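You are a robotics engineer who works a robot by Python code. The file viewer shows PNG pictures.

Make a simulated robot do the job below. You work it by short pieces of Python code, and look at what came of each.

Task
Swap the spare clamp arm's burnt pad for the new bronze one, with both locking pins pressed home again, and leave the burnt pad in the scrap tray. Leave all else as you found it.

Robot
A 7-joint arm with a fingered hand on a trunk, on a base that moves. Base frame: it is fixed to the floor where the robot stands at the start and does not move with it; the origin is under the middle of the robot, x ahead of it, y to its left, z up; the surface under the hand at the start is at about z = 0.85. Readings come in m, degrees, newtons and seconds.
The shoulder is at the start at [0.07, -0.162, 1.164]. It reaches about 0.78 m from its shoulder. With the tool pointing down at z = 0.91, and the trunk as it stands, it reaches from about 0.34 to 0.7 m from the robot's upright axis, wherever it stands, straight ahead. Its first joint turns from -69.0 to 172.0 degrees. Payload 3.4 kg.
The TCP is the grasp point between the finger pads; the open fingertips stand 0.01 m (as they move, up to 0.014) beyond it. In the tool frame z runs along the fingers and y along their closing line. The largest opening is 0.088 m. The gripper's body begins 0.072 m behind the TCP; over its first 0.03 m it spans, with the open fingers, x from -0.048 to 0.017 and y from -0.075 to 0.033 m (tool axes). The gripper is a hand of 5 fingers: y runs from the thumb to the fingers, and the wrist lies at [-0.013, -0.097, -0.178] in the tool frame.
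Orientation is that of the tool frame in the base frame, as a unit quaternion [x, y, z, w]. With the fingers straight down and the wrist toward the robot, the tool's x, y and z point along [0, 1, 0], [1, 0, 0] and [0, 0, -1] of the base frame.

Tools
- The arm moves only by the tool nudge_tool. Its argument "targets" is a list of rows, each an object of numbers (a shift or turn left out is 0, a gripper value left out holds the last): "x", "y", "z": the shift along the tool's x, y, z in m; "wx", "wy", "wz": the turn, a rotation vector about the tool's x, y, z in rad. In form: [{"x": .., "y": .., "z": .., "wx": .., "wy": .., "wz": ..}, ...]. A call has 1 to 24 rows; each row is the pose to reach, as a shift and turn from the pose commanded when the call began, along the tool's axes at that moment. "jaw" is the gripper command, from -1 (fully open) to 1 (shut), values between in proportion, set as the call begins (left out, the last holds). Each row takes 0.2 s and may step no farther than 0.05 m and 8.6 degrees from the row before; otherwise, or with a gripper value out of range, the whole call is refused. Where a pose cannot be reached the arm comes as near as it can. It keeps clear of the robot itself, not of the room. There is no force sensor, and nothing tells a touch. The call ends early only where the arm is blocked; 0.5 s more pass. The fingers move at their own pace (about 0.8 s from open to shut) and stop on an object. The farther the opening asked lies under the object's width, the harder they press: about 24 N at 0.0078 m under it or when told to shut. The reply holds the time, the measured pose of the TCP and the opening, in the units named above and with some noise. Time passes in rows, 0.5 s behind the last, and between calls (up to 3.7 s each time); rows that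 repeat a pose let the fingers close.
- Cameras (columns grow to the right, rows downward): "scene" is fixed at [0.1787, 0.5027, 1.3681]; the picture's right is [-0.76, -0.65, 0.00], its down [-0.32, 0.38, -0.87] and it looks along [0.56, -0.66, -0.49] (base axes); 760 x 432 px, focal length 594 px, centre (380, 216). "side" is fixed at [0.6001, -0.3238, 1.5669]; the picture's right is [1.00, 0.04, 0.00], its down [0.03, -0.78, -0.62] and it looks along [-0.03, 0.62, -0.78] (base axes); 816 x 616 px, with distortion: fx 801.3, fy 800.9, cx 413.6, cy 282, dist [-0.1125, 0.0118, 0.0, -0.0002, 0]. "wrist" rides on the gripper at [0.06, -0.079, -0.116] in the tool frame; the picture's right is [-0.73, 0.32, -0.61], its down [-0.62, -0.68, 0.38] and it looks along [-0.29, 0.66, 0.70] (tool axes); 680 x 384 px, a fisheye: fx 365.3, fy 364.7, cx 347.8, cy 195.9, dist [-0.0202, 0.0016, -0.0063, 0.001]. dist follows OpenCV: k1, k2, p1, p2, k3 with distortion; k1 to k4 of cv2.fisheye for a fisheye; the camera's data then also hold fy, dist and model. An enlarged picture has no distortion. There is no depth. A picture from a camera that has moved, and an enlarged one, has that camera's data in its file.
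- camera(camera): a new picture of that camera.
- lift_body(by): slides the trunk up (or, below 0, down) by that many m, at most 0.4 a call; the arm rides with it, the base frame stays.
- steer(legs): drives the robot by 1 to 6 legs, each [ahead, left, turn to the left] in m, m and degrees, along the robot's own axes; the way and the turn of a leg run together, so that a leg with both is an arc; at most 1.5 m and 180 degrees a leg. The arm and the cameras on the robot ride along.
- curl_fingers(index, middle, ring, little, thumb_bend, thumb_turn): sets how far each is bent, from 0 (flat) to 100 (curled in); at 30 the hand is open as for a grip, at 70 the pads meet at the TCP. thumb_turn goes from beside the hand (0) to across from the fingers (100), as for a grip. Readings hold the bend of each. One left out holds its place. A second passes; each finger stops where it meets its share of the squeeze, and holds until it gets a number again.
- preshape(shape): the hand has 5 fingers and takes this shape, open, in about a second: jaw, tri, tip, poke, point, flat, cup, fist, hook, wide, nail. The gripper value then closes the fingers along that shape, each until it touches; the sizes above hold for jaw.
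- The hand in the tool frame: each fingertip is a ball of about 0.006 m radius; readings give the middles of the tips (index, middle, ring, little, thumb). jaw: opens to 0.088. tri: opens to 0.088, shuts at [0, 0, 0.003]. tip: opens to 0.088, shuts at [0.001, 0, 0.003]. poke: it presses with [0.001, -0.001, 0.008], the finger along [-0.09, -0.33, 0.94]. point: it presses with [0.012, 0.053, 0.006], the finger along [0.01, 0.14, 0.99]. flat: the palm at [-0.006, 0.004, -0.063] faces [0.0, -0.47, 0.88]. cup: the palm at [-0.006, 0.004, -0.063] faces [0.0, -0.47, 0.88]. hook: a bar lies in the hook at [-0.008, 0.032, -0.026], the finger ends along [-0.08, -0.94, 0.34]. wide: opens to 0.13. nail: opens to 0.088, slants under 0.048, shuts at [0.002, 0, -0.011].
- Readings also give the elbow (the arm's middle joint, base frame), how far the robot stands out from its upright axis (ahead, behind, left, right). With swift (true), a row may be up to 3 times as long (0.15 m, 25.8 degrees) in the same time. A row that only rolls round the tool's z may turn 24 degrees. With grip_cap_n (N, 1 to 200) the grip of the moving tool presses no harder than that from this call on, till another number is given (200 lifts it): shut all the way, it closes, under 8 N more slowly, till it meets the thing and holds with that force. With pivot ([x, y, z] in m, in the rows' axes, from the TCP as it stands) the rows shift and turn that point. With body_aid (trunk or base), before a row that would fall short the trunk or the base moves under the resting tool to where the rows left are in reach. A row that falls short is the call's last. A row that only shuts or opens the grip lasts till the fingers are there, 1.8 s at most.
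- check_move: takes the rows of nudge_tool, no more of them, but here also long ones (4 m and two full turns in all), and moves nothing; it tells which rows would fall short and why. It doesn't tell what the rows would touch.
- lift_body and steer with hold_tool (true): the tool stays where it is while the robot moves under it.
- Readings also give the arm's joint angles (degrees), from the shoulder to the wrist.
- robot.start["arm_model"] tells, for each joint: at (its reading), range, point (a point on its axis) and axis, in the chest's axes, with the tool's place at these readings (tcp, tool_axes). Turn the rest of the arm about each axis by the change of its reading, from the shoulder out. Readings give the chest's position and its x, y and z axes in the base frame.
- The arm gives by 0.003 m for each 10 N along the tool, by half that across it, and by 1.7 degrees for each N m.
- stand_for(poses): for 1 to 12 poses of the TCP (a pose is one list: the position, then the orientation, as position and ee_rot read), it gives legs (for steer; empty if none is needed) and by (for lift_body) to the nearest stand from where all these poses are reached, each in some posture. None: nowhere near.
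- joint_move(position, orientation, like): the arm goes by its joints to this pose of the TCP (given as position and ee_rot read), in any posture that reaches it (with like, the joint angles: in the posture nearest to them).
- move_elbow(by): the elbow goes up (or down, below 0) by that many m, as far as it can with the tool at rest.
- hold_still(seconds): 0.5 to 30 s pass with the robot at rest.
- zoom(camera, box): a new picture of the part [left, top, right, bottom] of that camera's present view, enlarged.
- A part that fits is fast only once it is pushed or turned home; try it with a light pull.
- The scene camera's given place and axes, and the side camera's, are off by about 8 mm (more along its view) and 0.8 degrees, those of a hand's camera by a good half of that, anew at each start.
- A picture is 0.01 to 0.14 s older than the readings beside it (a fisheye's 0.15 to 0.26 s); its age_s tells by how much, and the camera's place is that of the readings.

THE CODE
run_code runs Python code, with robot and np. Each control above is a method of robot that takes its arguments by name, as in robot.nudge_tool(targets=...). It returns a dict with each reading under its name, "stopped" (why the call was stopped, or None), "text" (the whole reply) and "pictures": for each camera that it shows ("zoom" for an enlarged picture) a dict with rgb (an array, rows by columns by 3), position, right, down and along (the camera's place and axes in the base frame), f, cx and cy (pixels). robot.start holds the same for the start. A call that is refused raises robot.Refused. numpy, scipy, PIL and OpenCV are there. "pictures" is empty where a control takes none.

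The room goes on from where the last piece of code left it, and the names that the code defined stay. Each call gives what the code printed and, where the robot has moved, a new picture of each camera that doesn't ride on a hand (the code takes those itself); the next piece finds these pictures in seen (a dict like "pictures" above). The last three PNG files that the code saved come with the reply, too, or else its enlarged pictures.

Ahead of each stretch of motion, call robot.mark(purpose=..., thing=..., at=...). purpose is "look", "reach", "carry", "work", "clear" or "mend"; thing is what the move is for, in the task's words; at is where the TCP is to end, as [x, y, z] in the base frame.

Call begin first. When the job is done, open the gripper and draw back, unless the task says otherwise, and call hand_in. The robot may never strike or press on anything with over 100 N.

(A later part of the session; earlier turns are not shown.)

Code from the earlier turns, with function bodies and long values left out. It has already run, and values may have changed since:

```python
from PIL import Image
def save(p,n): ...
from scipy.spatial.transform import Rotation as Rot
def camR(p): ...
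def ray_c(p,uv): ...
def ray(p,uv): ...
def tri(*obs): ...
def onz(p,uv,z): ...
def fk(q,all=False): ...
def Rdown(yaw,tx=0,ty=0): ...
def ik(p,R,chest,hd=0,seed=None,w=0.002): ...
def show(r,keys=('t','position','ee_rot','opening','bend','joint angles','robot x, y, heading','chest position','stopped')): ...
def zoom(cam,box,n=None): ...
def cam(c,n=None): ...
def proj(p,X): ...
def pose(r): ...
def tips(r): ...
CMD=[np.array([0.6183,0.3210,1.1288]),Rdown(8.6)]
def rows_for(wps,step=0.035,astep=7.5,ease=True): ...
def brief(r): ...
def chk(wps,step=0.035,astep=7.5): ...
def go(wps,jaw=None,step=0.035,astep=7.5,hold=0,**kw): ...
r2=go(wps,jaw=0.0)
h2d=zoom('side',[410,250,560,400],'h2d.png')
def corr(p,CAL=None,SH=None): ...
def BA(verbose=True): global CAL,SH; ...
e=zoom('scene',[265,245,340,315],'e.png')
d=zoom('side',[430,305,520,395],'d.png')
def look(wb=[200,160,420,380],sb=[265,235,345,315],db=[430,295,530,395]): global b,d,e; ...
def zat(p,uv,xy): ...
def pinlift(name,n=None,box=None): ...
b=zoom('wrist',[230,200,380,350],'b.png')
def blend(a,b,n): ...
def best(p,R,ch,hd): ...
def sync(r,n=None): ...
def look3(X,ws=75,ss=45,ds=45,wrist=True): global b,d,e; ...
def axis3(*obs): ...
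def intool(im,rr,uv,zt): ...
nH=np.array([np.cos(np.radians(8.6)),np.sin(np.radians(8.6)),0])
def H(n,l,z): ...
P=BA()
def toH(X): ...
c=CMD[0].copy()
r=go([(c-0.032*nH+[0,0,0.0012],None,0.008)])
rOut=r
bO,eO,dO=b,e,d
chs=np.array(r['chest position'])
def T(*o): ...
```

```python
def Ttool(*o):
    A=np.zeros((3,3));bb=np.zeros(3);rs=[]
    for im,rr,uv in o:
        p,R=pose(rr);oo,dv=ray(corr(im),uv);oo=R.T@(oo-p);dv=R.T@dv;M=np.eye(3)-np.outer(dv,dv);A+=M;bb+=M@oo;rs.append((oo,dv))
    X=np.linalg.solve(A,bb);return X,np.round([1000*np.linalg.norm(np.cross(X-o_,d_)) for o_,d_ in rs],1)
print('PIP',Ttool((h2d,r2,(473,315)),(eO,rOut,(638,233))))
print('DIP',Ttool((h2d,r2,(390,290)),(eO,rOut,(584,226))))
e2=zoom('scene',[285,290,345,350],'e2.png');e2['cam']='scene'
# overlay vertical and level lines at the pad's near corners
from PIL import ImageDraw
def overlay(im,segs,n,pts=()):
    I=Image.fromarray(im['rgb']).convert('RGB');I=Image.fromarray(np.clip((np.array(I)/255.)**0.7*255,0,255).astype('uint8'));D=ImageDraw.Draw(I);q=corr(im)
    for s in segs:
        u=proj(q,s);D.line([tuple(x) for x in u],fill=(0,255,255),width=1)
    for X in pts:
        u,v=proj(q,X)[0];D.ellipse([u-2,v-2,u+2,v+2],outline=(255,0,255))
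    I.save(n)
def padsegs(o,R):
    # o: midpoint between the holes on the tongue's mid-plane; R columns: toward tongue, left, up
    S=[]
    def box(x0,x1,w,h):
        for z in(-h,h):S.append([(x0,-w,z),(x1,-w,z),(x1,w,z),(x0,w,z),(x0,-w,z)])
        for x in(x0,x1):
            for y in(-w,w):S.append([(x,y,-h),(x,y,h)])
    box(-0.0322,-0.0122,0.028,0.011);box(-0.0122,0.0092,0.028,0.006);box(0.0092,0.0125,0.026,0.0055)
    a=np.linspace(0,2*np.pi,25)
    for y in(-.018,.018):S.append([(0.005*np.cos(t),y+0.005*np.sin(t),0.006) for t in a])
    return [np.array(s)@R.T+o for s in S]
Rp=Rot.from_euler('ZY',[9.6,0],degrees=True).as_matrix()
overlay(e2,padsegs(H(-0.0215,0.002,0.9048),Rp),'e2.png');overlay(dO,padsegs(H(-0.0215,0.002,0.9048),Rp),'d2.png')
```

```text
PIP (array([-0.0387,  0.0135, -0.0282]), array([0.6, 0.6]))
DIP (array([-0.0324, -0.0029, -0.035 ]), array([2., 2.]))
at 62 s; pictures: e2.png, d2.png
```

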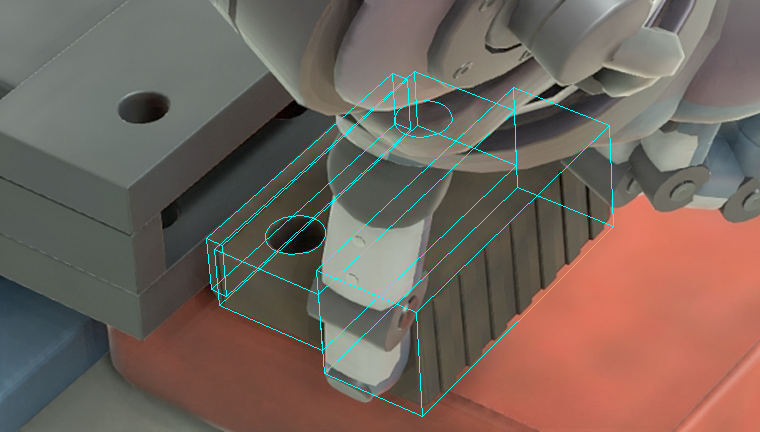

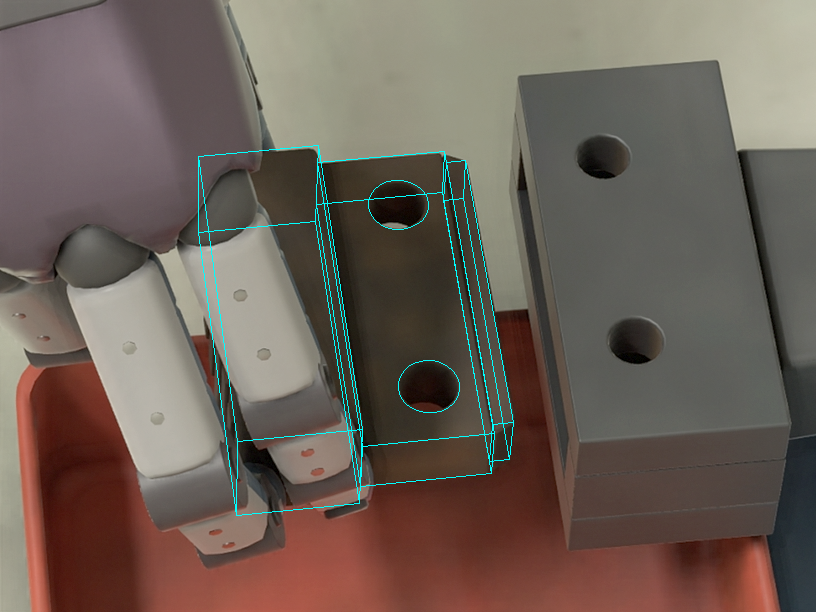

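```python
robot.mark(purpose='carry',thing='burnt pad',at=[float(v) for v in H(-0.0295,-0.090,0.869)])
RT=Rdown(5,0,17)
wps=[(H(-0.052,-0.035,0.925),Rdown(-62,0,17)),(H(-0.046,-0.078,0.925),Rdown(-25,0,17)),(H(-0.0295,-0.0905,0.912),RT),(H(-0.0295,-0.0905,0.888),None,0.012)]
chk(wps);r=go(wps)
print(toH(r['position']))
look3(H(-0.03,-0.08,0.88),ws=150,ss=55,ds=80)
```

```text
14 every row is in reach
fingertips at the last pose, as now bent (base frame): [[0.648, 0.046, 0.887], [0.649, 0.031, 0.883], [0.616, -0.002, 0.935], [0.616, -0.013, 0.936], [0.586, 0.03, 0.885]]
t 65.3 pos [0.6176 0.0337 0.8894] err mm [0.9 1.4 1.4] rot err [ 0.18  0.02 -0.16] open 0.0478 q [85.4, 43.7, -140.4, 68.3, -133.1, -1.2, -89.1] stopped None
   tips [0.0067, 0.0316, 0.0031] [-0.0078, 0.0324, 0.004] [-0.0014, -0.0309, 0.003] bend [47.0, 47.0, 100.0, 100.0, 50.0, 100.0]
[-0.0284 -0.0893  0.8894]
at 65 s; pictures: scene, side, b.png, e.png, d.png
```

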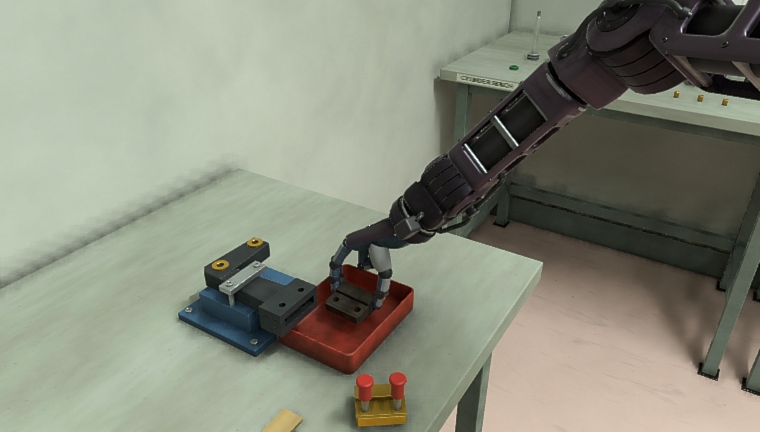

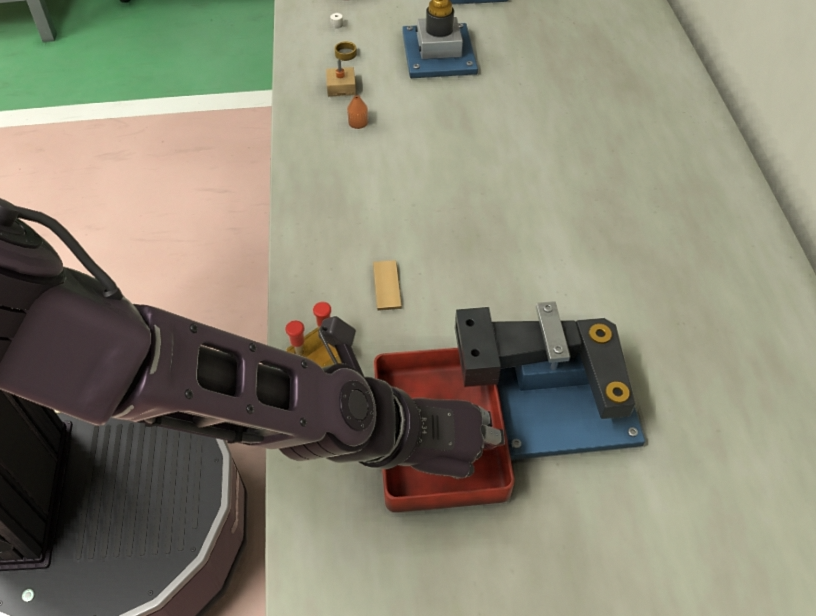

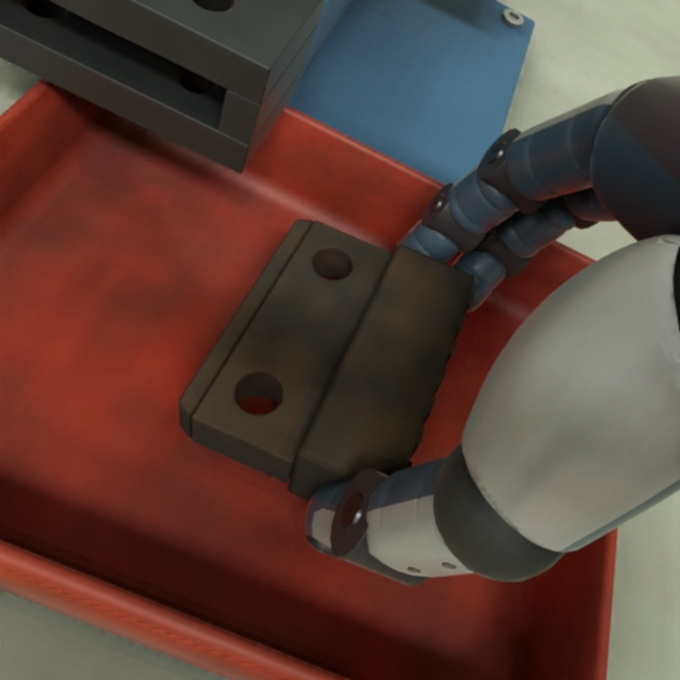

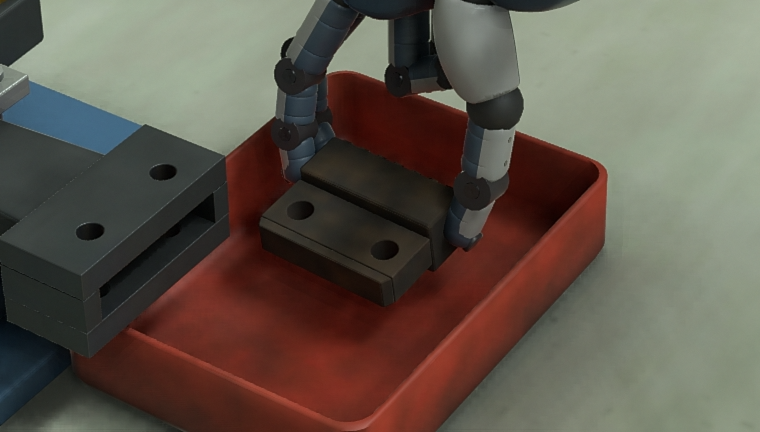

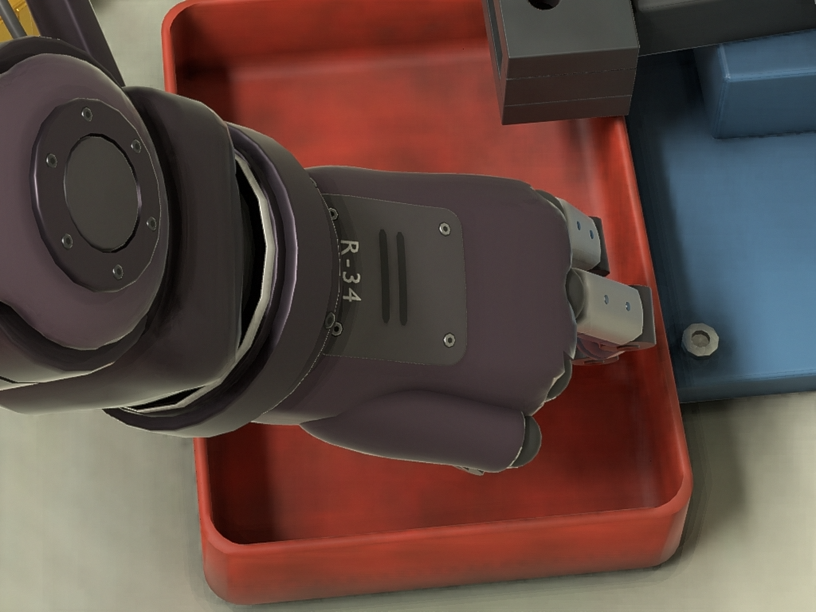

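```python
r=go([(H(-0.030,-0.0905,0.874),None,0.007),(H(-0.030,-0.0905,0.8672),None,0.0035)])
print(toH(r['position']))
look3(H(-0.03,-0.08,0.865),ws=130,ss=42,ds=80)
Rp=Rot.from_euler('ZY',[96,0],degrees=True).as_matrix()
overlay(e,padsegs(H(-0.0285,-0.0645,0.8635),Rp),'e.png')
```

```text
t 66.8 pos [0.6168 0.0339 0.8707] err mm [0.5 1.7 3.5] rot err [ 0.18 -0.14 -0.19] open 0.0485 q [80.9, 42.7, -137.5, 64.4, -133.4, -2.3, -89.9] stopped None
   tips [0.0074, 0.0318, 0.0034] [-0.0072, 0.032, 0.0028] [-0.0008, -0.0311, 0.0017] bend [46.0, 46.0, 100.0, 100.0, 50.0, 100.0]
[-0.0292 -0.0889  0.8707]
at 67 s; pictures: scene, side, b.png, d.png, e.png
```

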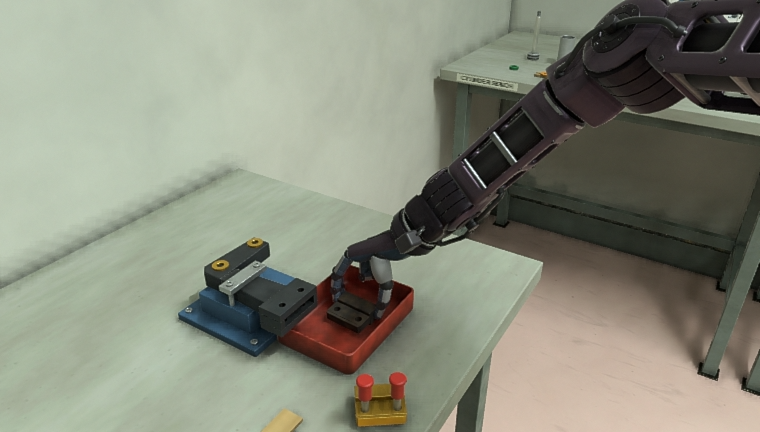

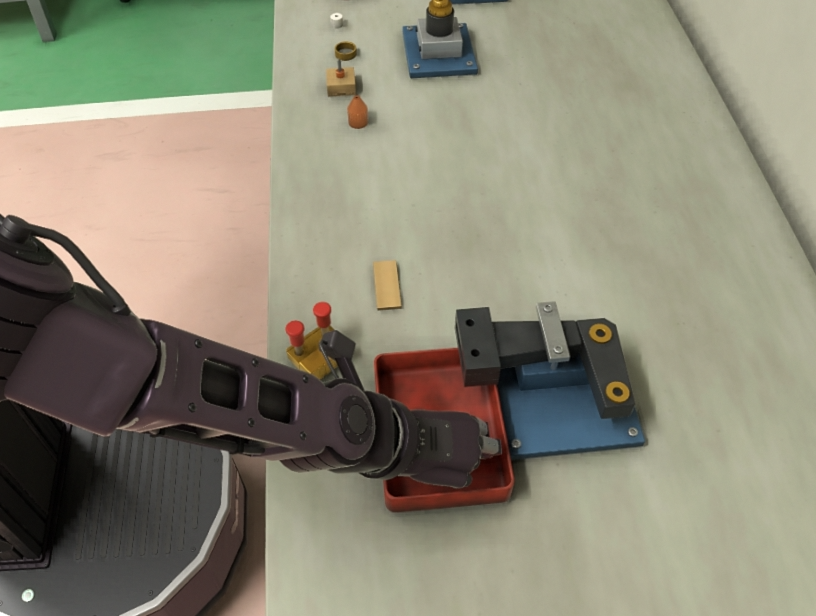

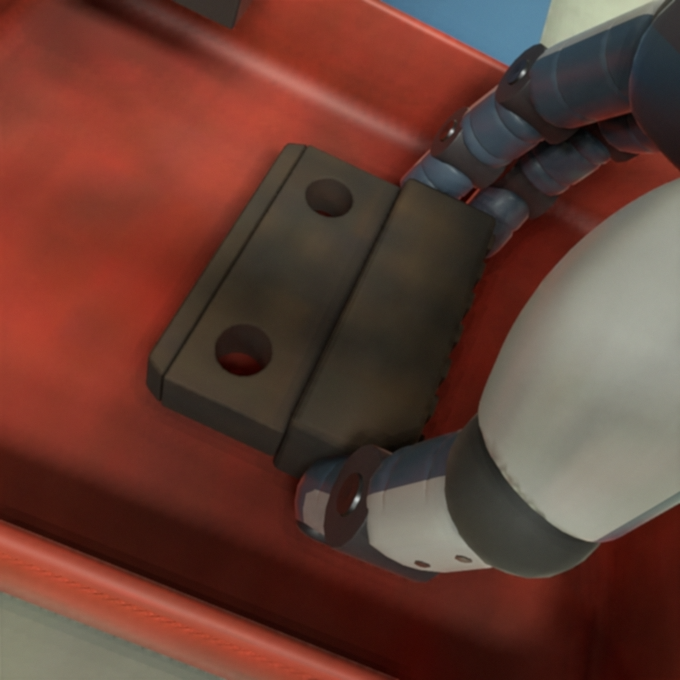

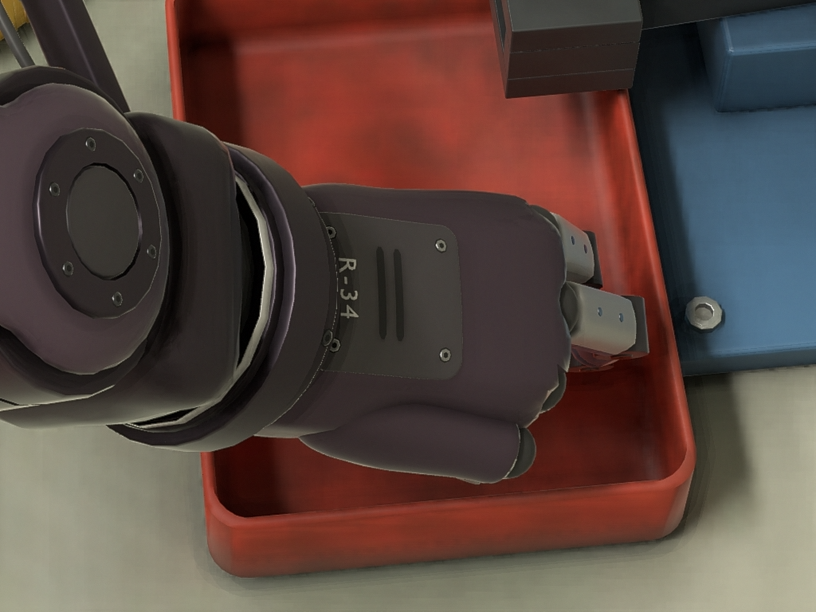

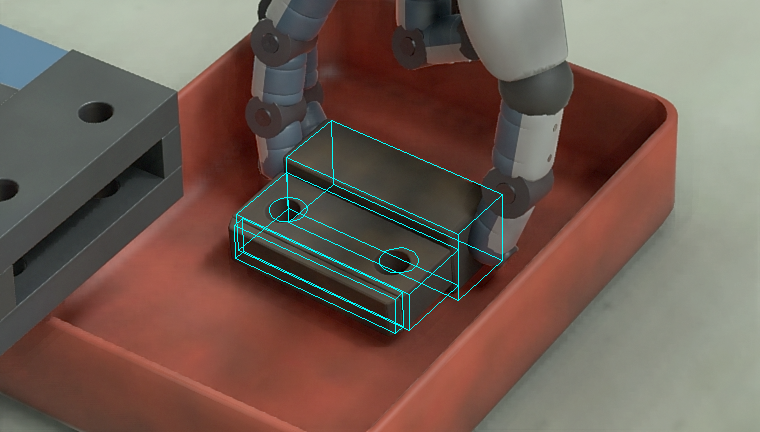

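```python
robot.mark(purpose='clear',thing='burnt pad',at=[float(v) for v in H(-0.03,-0.09,0.93)])
c=CMD[0].copy()
r=go([(c+[0,0,0.001],),(c+[0,0,0.001],),(c+[0,0,0.001],),(c+[0,0,0.02],None,0.01),(c+[0,0,0.055],None,0.02)],jaw=-0.42)
pD=zoom('side',[280,295,365,390],'pD.png');pD['cam']='side';pS=zoom('scene',[345,365,420,432],'pS.png');pS['cam']='scene'
e=zoom('scene',[315,280,385,345],'e.png');e['cam']='scene'
overlay(e,padsegs(H(-0.0285,-0.0645,0.8635),Rp),'e.png')
```

```text
t 69.2 pos [0.6171 0.0354 0.923 ] err mm [0.8 3.2 0.8] rot err [ 0.1  -0.06 -0.17] open 0.0627 q [93.6, 44.7, -146.2, 74.3, -131.6, -0.2, -87.9] stopped None
   tips [0.0074, 0.0378, 0.0028] [-0.0063, 0.0363, 0.0032] [-0.0002, -0.0381, 0.0019] bend [41.0, 41.0, 95.0, 96.0, 42.0, 99.0]
at 69 s; pictures: scene, side, pD.png, pS.png, e.png
```

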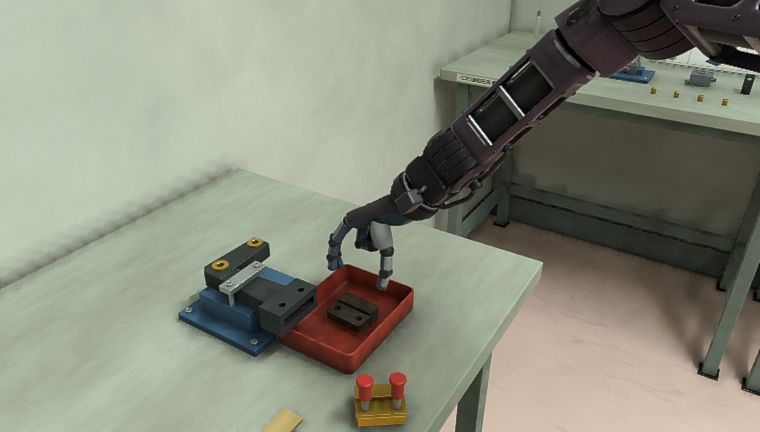

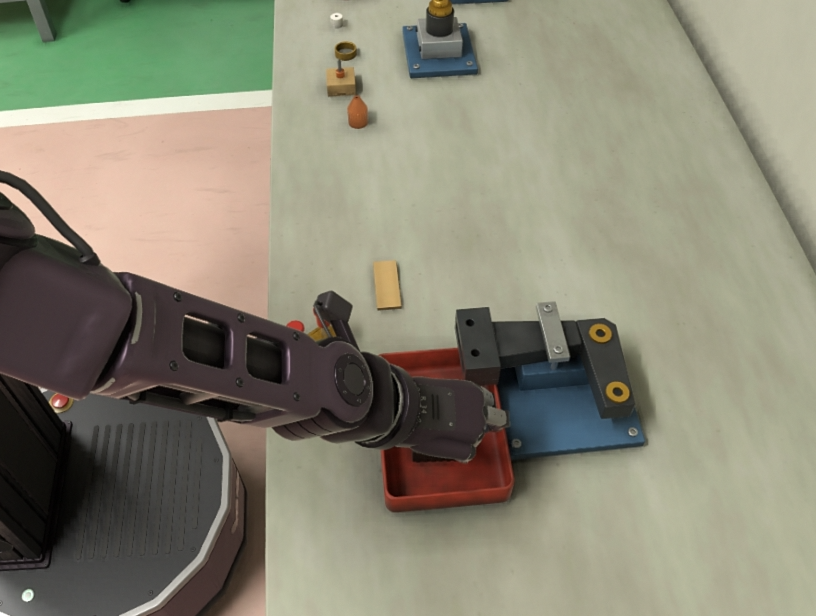

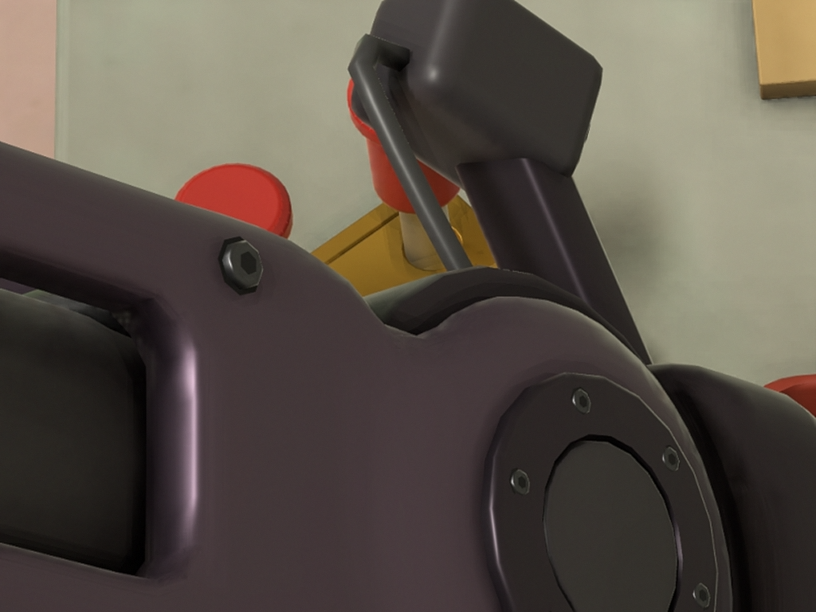

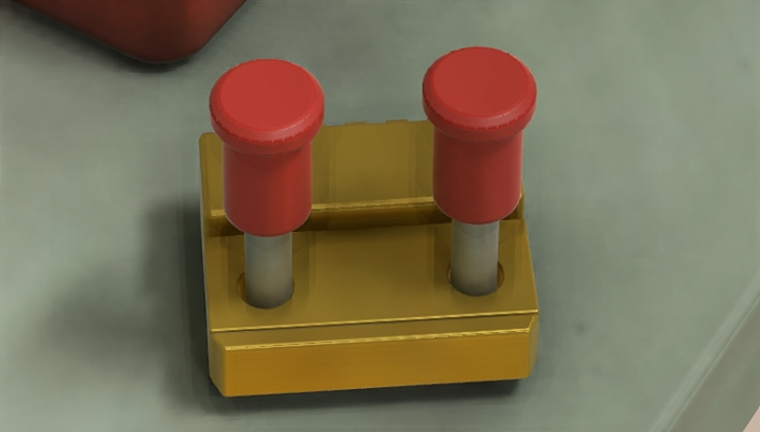

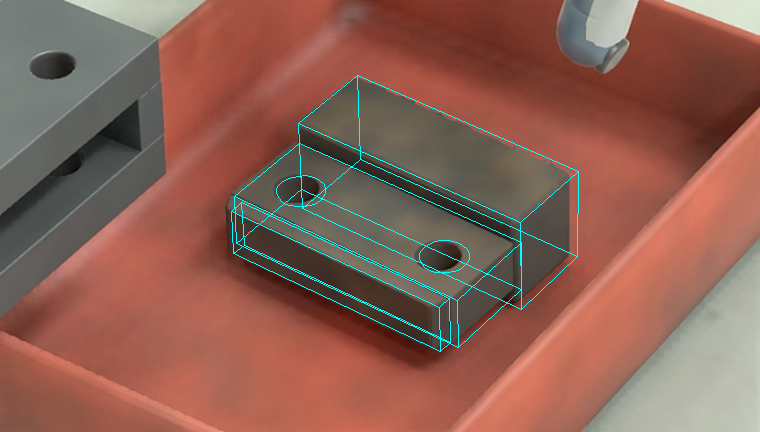

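```python
S0=dict(robot.start['pictures']['scene'],cam='scene');D0=dict(robot.start['pictures']['side'],cam='side')
t1,er=tri((corr(pS),(267,95)),(corr(D0),(322.3,309.0)));print(t1,er)
t2,er=tri((corr(pS),(479,82)),(corr(D0),(294.5,327.5)));print(t2,er)
print(P['hole1'],P['hole2'])
robot.mark(purpose='reach',thing='locking pin',at=[float(t1[0]),float(t1[1]),0.903])
wps=[([0.585,0.07,0.948],Rdown(2,0,12)),([0.51,0.148,0.952],Rdown(-4,0,2)),([t1[0],t1[1]-0.003,0.934],Rdown(-5),0.02)]
chk(wps);r=go(wps,jaw=0.3)
look3(t1,ws=90,ss=36,ds=45)
bD=zoom('side',[400,390,500,480],'bD.png');bD['cam']='side';bS=zoom('scene',[315,280,385,345]);bS['cam']='scene'
print(proj(corr(b),[t1,t2]))
```

```text
[0.4897 0.1637 0.9106] [0.0001 0.0001]
[0.4646 0.1388 0.911 ] [0.0004 0.0004]
[0.4901 0.1643 0.8665] [0.4647 0.1387 0.8663]
8 every row is in reach
fingertips at the last pose, as now bent (base frame): [[0.527, 0.166, 0.931], [0.526, 0.152, 0.931], [0.482, 0.142, 0.981], [0.48, 0.132, 0.986], [0.452, 0.166, 0.932]]
t 71.3 pos [0.4894 0.1639 0.9346] err mm [-0.3  3.2  0.6] rot err [ 0.08 -0.08 -0.11] open 0.0319 q [82.7, 40.8, -119.8, 115.0, -151.3, 70.7, -68.8] stopped None
   tips [0.007, 0.0211, 0.0029] [-0.007, 0.0211, 0.0031] [0.0, -0.0214, 0.002] bend [56.0, 57.0, 95.0, 96.0, 55.0, 100.0]
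[[360.9537 309.2193]
 [455.3146 575.5056]]
at 71 s; pictures: scene, side, e.png, d.png, bD.png
```

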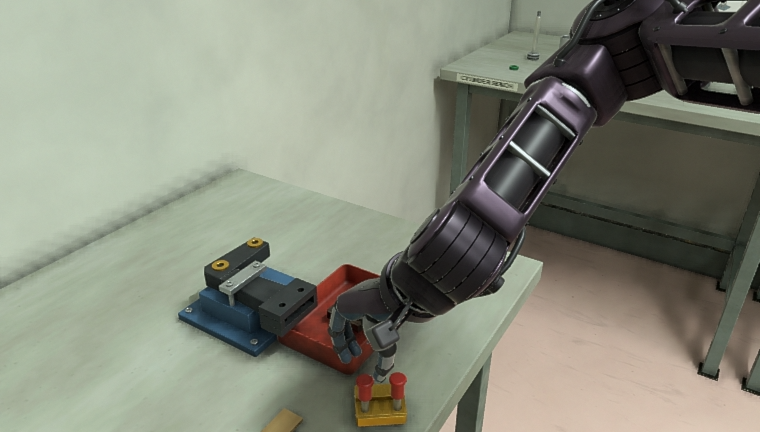

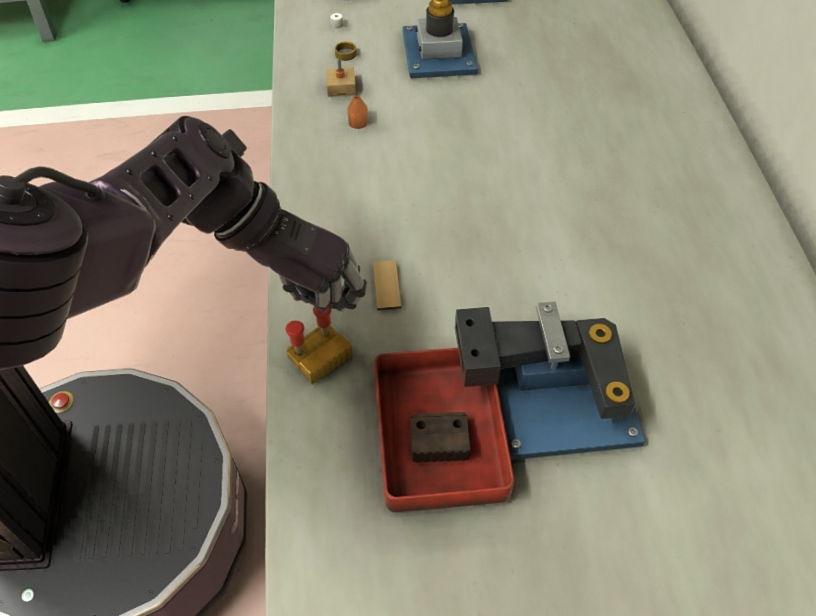

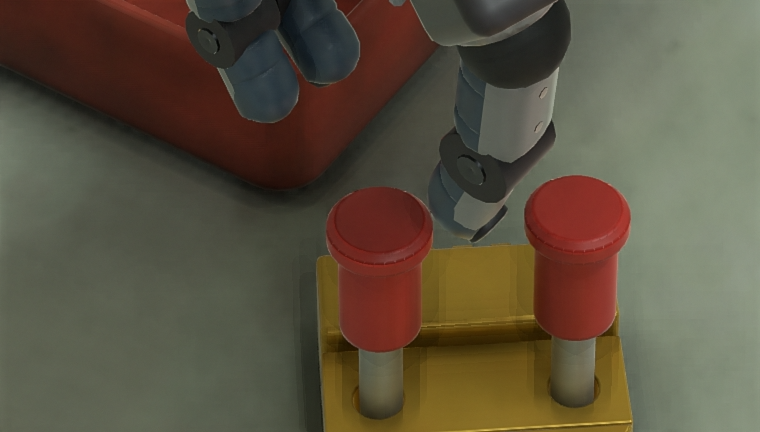

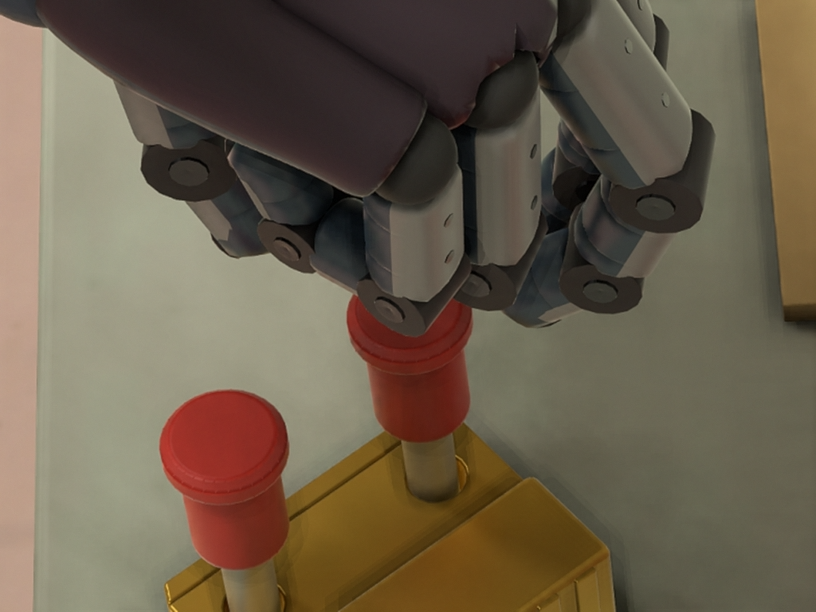

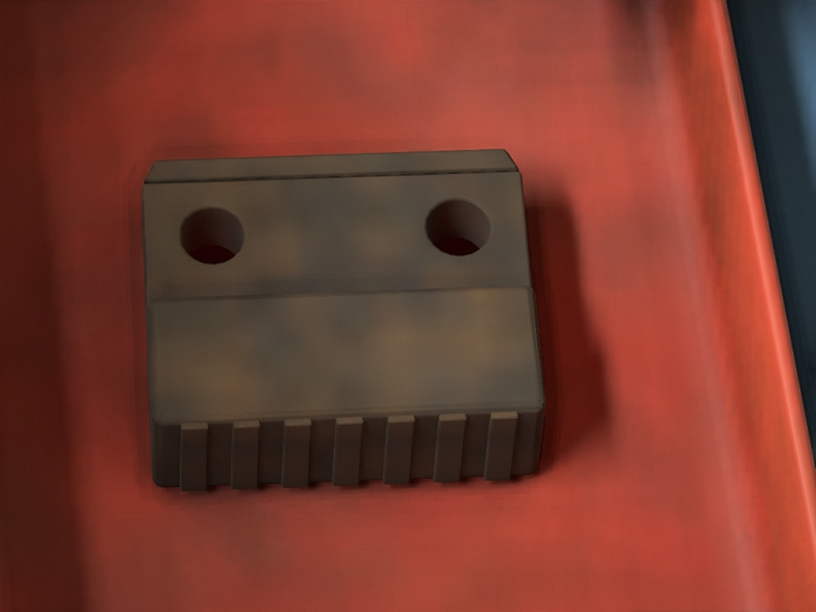

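```python
bn,er=tri((corr(bD),(212,235)),(corr(bS),(440,256)));print(bn,toH(bn),er)
bf,er=tri((corr(bD),(458,227)),(corr(bS),(298,190)));print(bf,toH(bf),er)
save(b,'b0.png')
r=go([([t1[0]+0.0003,t1[1]-0.0032,0.9013],None,0.012)])
b=zoom('wrist',[200,160,420,380],'b1.png');b['cam']='wrist'
def capcenter(im,guess,rad=90):
    a=im['rgb'].astype(float);m=((a[...,0]>1.7*a[...,1])&(a[...,0]>1.7*a[...,2])&(a[...,0]>40)).astype('uint8')
    return m
print(toH(r['position']))
```

```text
[0.5964 0.0571 0.87  ] [-0.0459 -0.0629  0.87  ] [0.0001 0.0001]
[0.6324 0.0604 0.8698] [-0.0099 -0.065   0.8698] [0.0001 0.0001]
t 72.3 pos [0.4898 0.163  0.9017] err mm [-0.2  2.5  0.4] rot err [0.   0.   0.06] open 0.0319 q [78.1, 39.1, -120.4, 110.3, -155.3, 68.3, -67.1] stopped None
   tips [0.007, 0.0211, 0.0029] [-0.007, 0.0211, 0.0031] [0.0, -0.0214, 0.002] bend [56.0, 57.0, 95.0, 96.0, 55.0, 100.0]
[-0.1355  0.0577  0.9017]
at 72 s; pictures: scene, side, b0.png, b1.png
```

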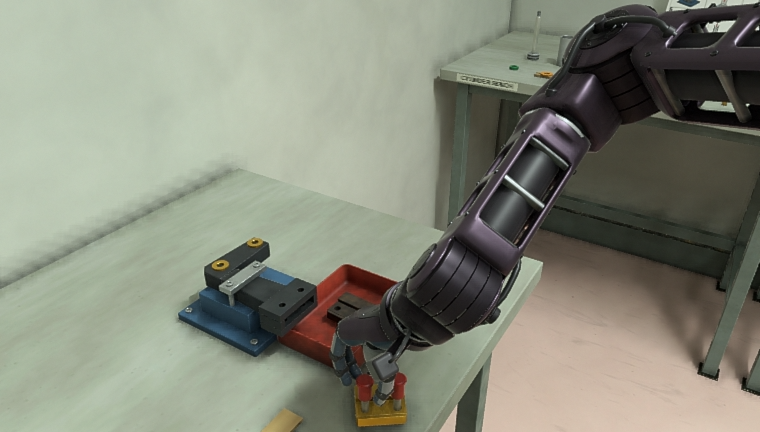

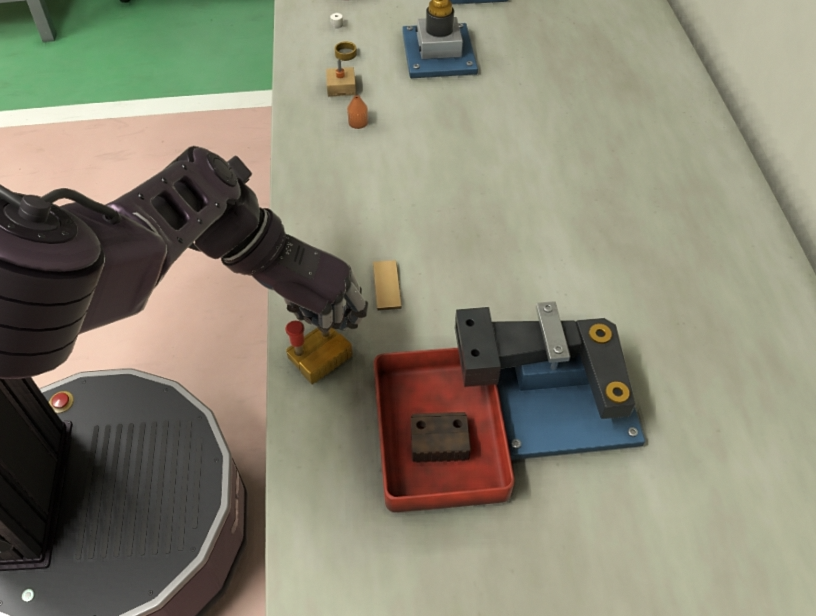

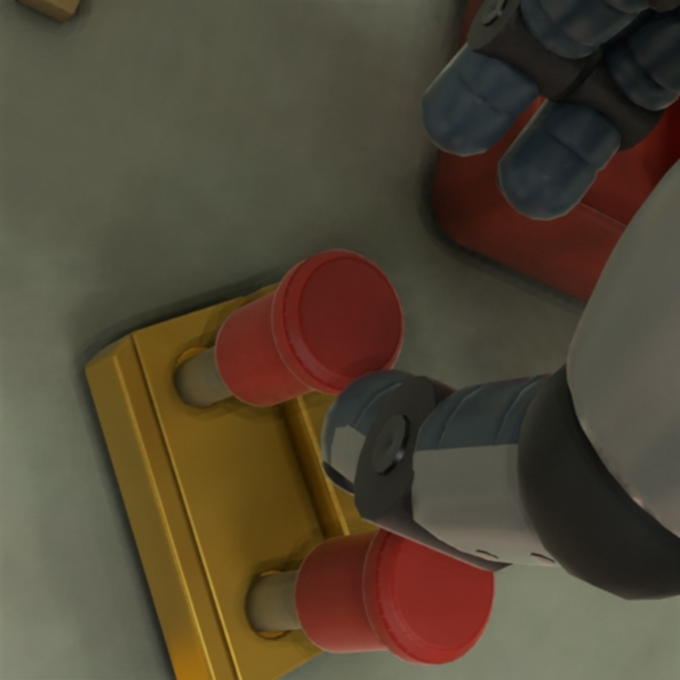

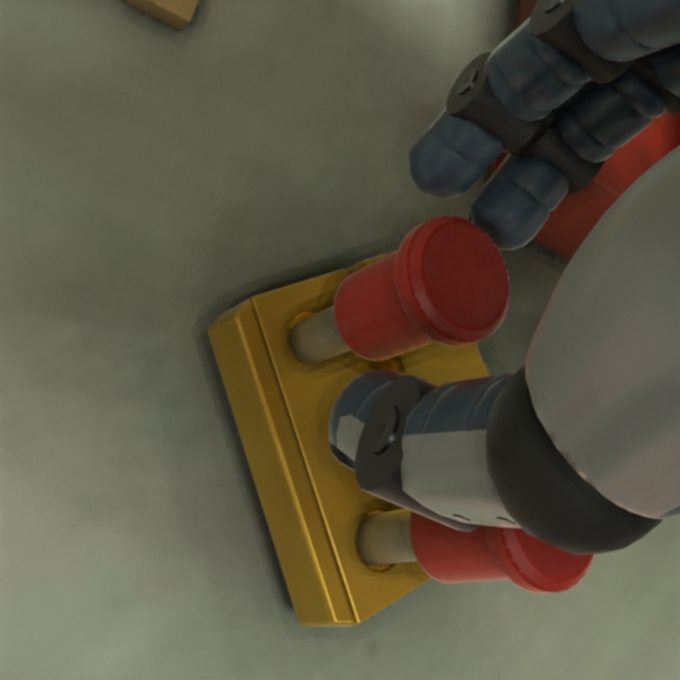

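```python
GOOD=intool(b,r,(479,259),-0.009);now=intool(b,r,(463,274),-0.009);print(GOOD,now)
dl=now-GOOD;dl[2]=0;dl[0]+=0.0006;dl[1]*=0.8
r=go([(CMD[0]+CMD[1]@dl,None)],jaw=0.6)
r=go([(CMD[0],)],jaw=0.87,grip_cap_n=20)
b=zoom('wrist',[200,160,420,380],'b1.png');b['cam']='wrist';e=zoom('scene',[335,355,425,432],'e.png')
```

```text
[ 0.0015  0.0007 -0.009 ] [ 0.003  -0.0031 -0.009 ]
t 73.0 pos [0.488  0.1649 0.9023] err mm [0.8 2.  1. ] rot err [ 0.    0.   -0.11] open 0.022 q [78.0, 38.9, -120.4, 110.9, -155.5, 69.0, -66.7] stopped None
   tips [0.0072, 0.0142, 0.003] [-0.0072, 0.016, 0.0035] [0.0, -0.0162, 0.0023] bend [61.0, 61.0, 95.0, 96.0, 60.0, 100.0]
t 73.8 pos [0.4882 0.1649 0.9018] err mm [1.  2.  0.5] rot err [0.   0.   0.06] open 0.0114 q [77.9, 38.9, -120.4, 110.7, -155.5, 68.9, -66.8] stopped None
   tips [0.007, 0.0092, 0.003] [-0.0083, 0.0115, 0.0024] [0.0006, -0.0095, 0.0018] bend [68.0, 65.0, 96.0, 97.0, 64.0, 100.0]
at 74 s; pictures: scene, side, b1.png, e.png
```

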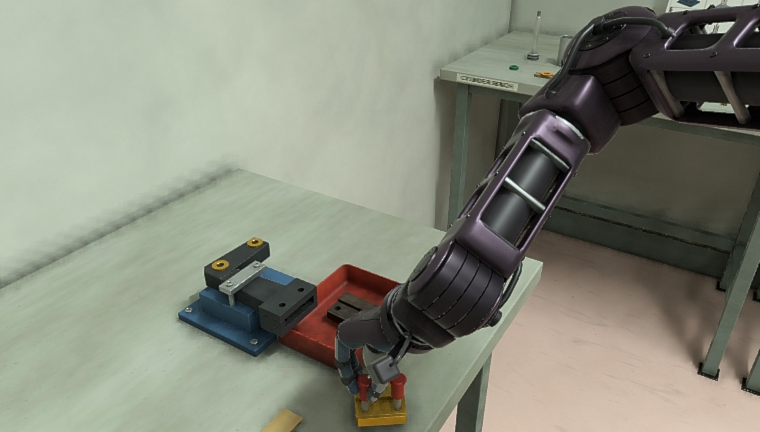

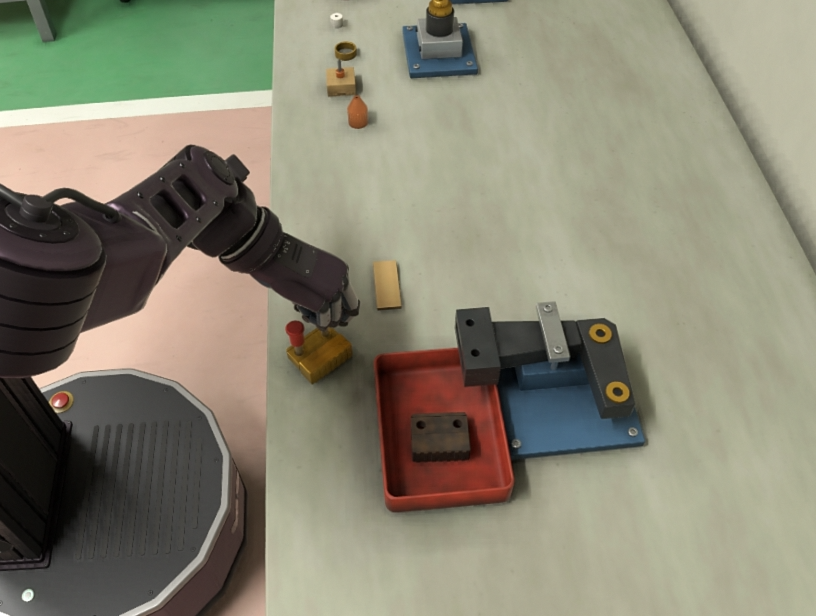

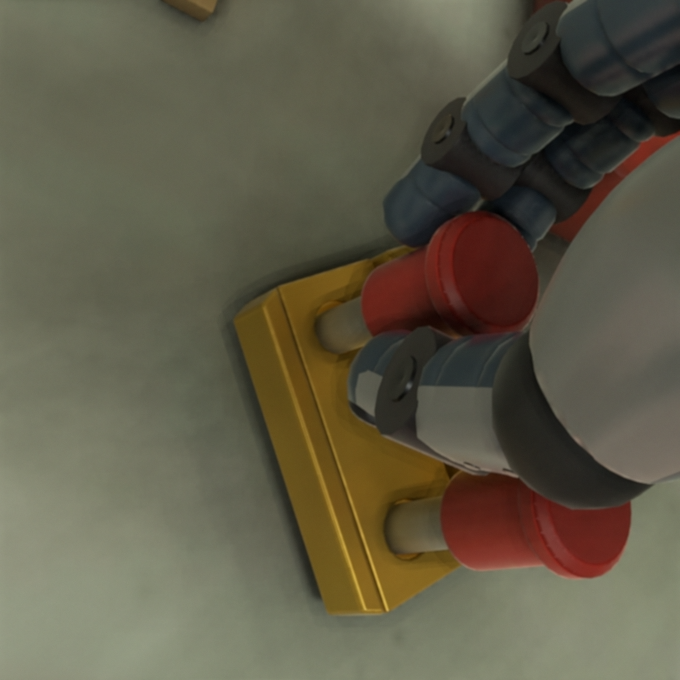

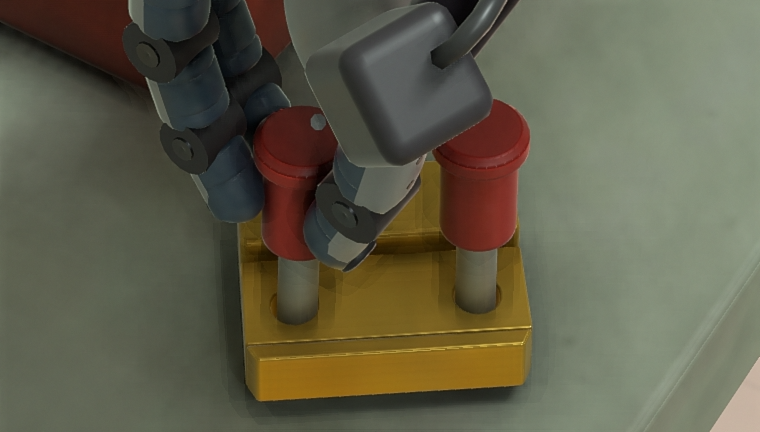

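```python
robot.mark(purpose='carry',thing='locking pin',at=[float(bn[0]),float(bn[1]),0.905])
c=CMD[0].copy()
r=go([(c,),(c+[0,0,0.008],None,0.004),(c+[0,0,0.026],None,0.009)])
ft=np.array(r['fingertips']);b=zoom('wrist',[200,160,420,380],'b1.png');e=zoom('scene',[335,345,425,432],'e1.png')
if 0.006<r['opening']<0.012 and abs(ft[0,1]-ft[1,1])<0.0045:
    wps=[(c+[0.012,-0.006,0.05],None,0.025),([bn[0]-0.012,bn[1]+0.01,0.952],None),([bn[0],bn[1]-0.0035,0.931],None,0.014)]
    r=go(wps)
    look3(bn+[0,0,0.02],ws=75,ss=30,ds=40)
    for im in (b,e,d):print(im['cam'],proj(corr(im),[bn,bn+[0,0,0.013],bn+[0,0,0.045]]).round(1).tolist())
```

```text
t 75.3 pos [0.4861 0.1653 0.9282] err mm [-1.1  2.4  0.9] rot err [ 0.    0.   -0.11] open 0.0089 q [81.2, 40.4, -119.4, 114.6, -152.5, 71.1, -68.3] stopped None
   tips [0.0075, 0.0063, 0.0031] [-0.0083, 0.0115, 0.0024] [0.0006, -0.0095, 0.0018] bend [70.0, 65.0, 100.0, 100.0, 66.0, 100.0]
at 75 s; pictures: scene, side, b1.png, e1.png
```

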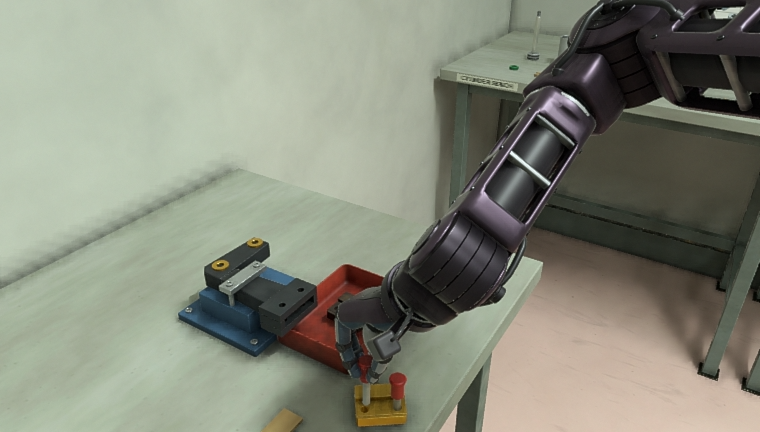

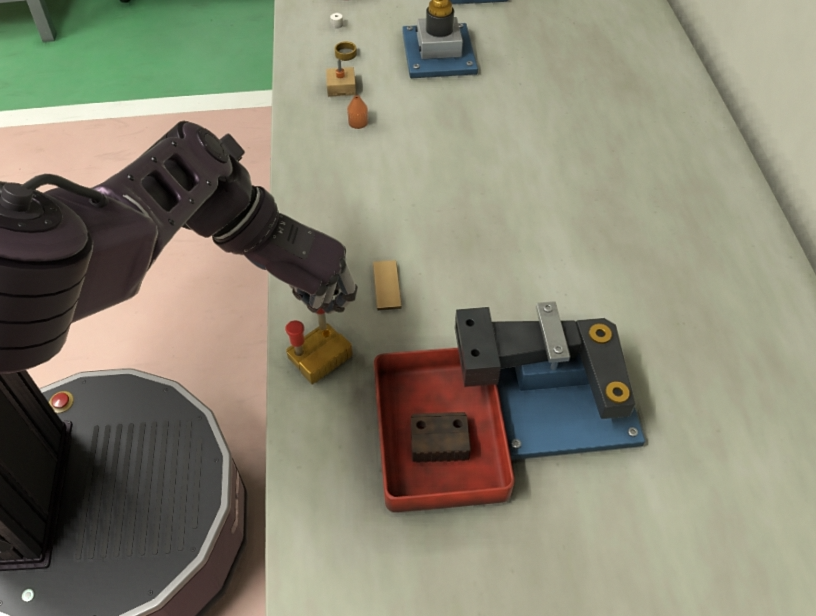

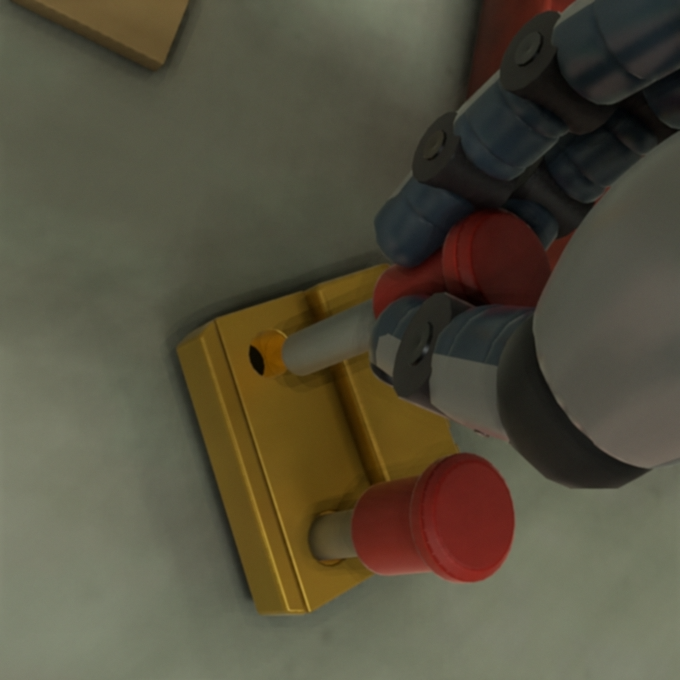

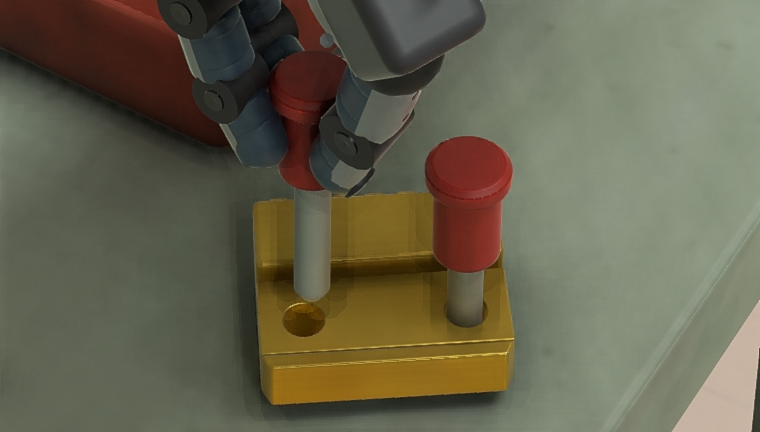

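```python
wps=[(c+[0.012,-0.006,0.05],None,0.02),([bn[0]-0.012,bn[1]+0.012,0.952],None,0.03),([bn[0]-0.001,bn[1]+0.001,0.933],None,0.012)]
r=go(wps)
look3(bn+[0,0,0.02],ws=75,ss=30,ds=40)
for im in (b,e,d):print(im['cam'],proj(corr(im),[bn,bn+[0,0,0.013],bn+[0,0,0.045]]).round(1).tolist())
```

```text
t 77.7 pos [0.5952 0.0611 0.9331] err mm [-0.2  3.   0.1] rot err [0.   0.   0.06] open 0.0091 q [84.9, 47.8, -120.6, 90.3, -141.3, 44.7, -90.6] stopped None
   tips [0.0075, 0.0063, 0.0031] [-0.0083, 0.0115, 0.0024] [0.0006, -0.0095, 0.0018] bend [70.0, 65.0, 100.0, 100.0, 66.0, 100.0]
wrist [[292.0, 342.6], [339.7, 322.3], [480.1, 262.8]]
scene [[387.1, 306.1], [386.1, 249.9], [383.5, 107.6]]
side [[407.2, 387.9], [408.8, 338.4], [412.9, 211.0]]
at 78 s; pictures: scene, side, b.png, e.png, d.png
```

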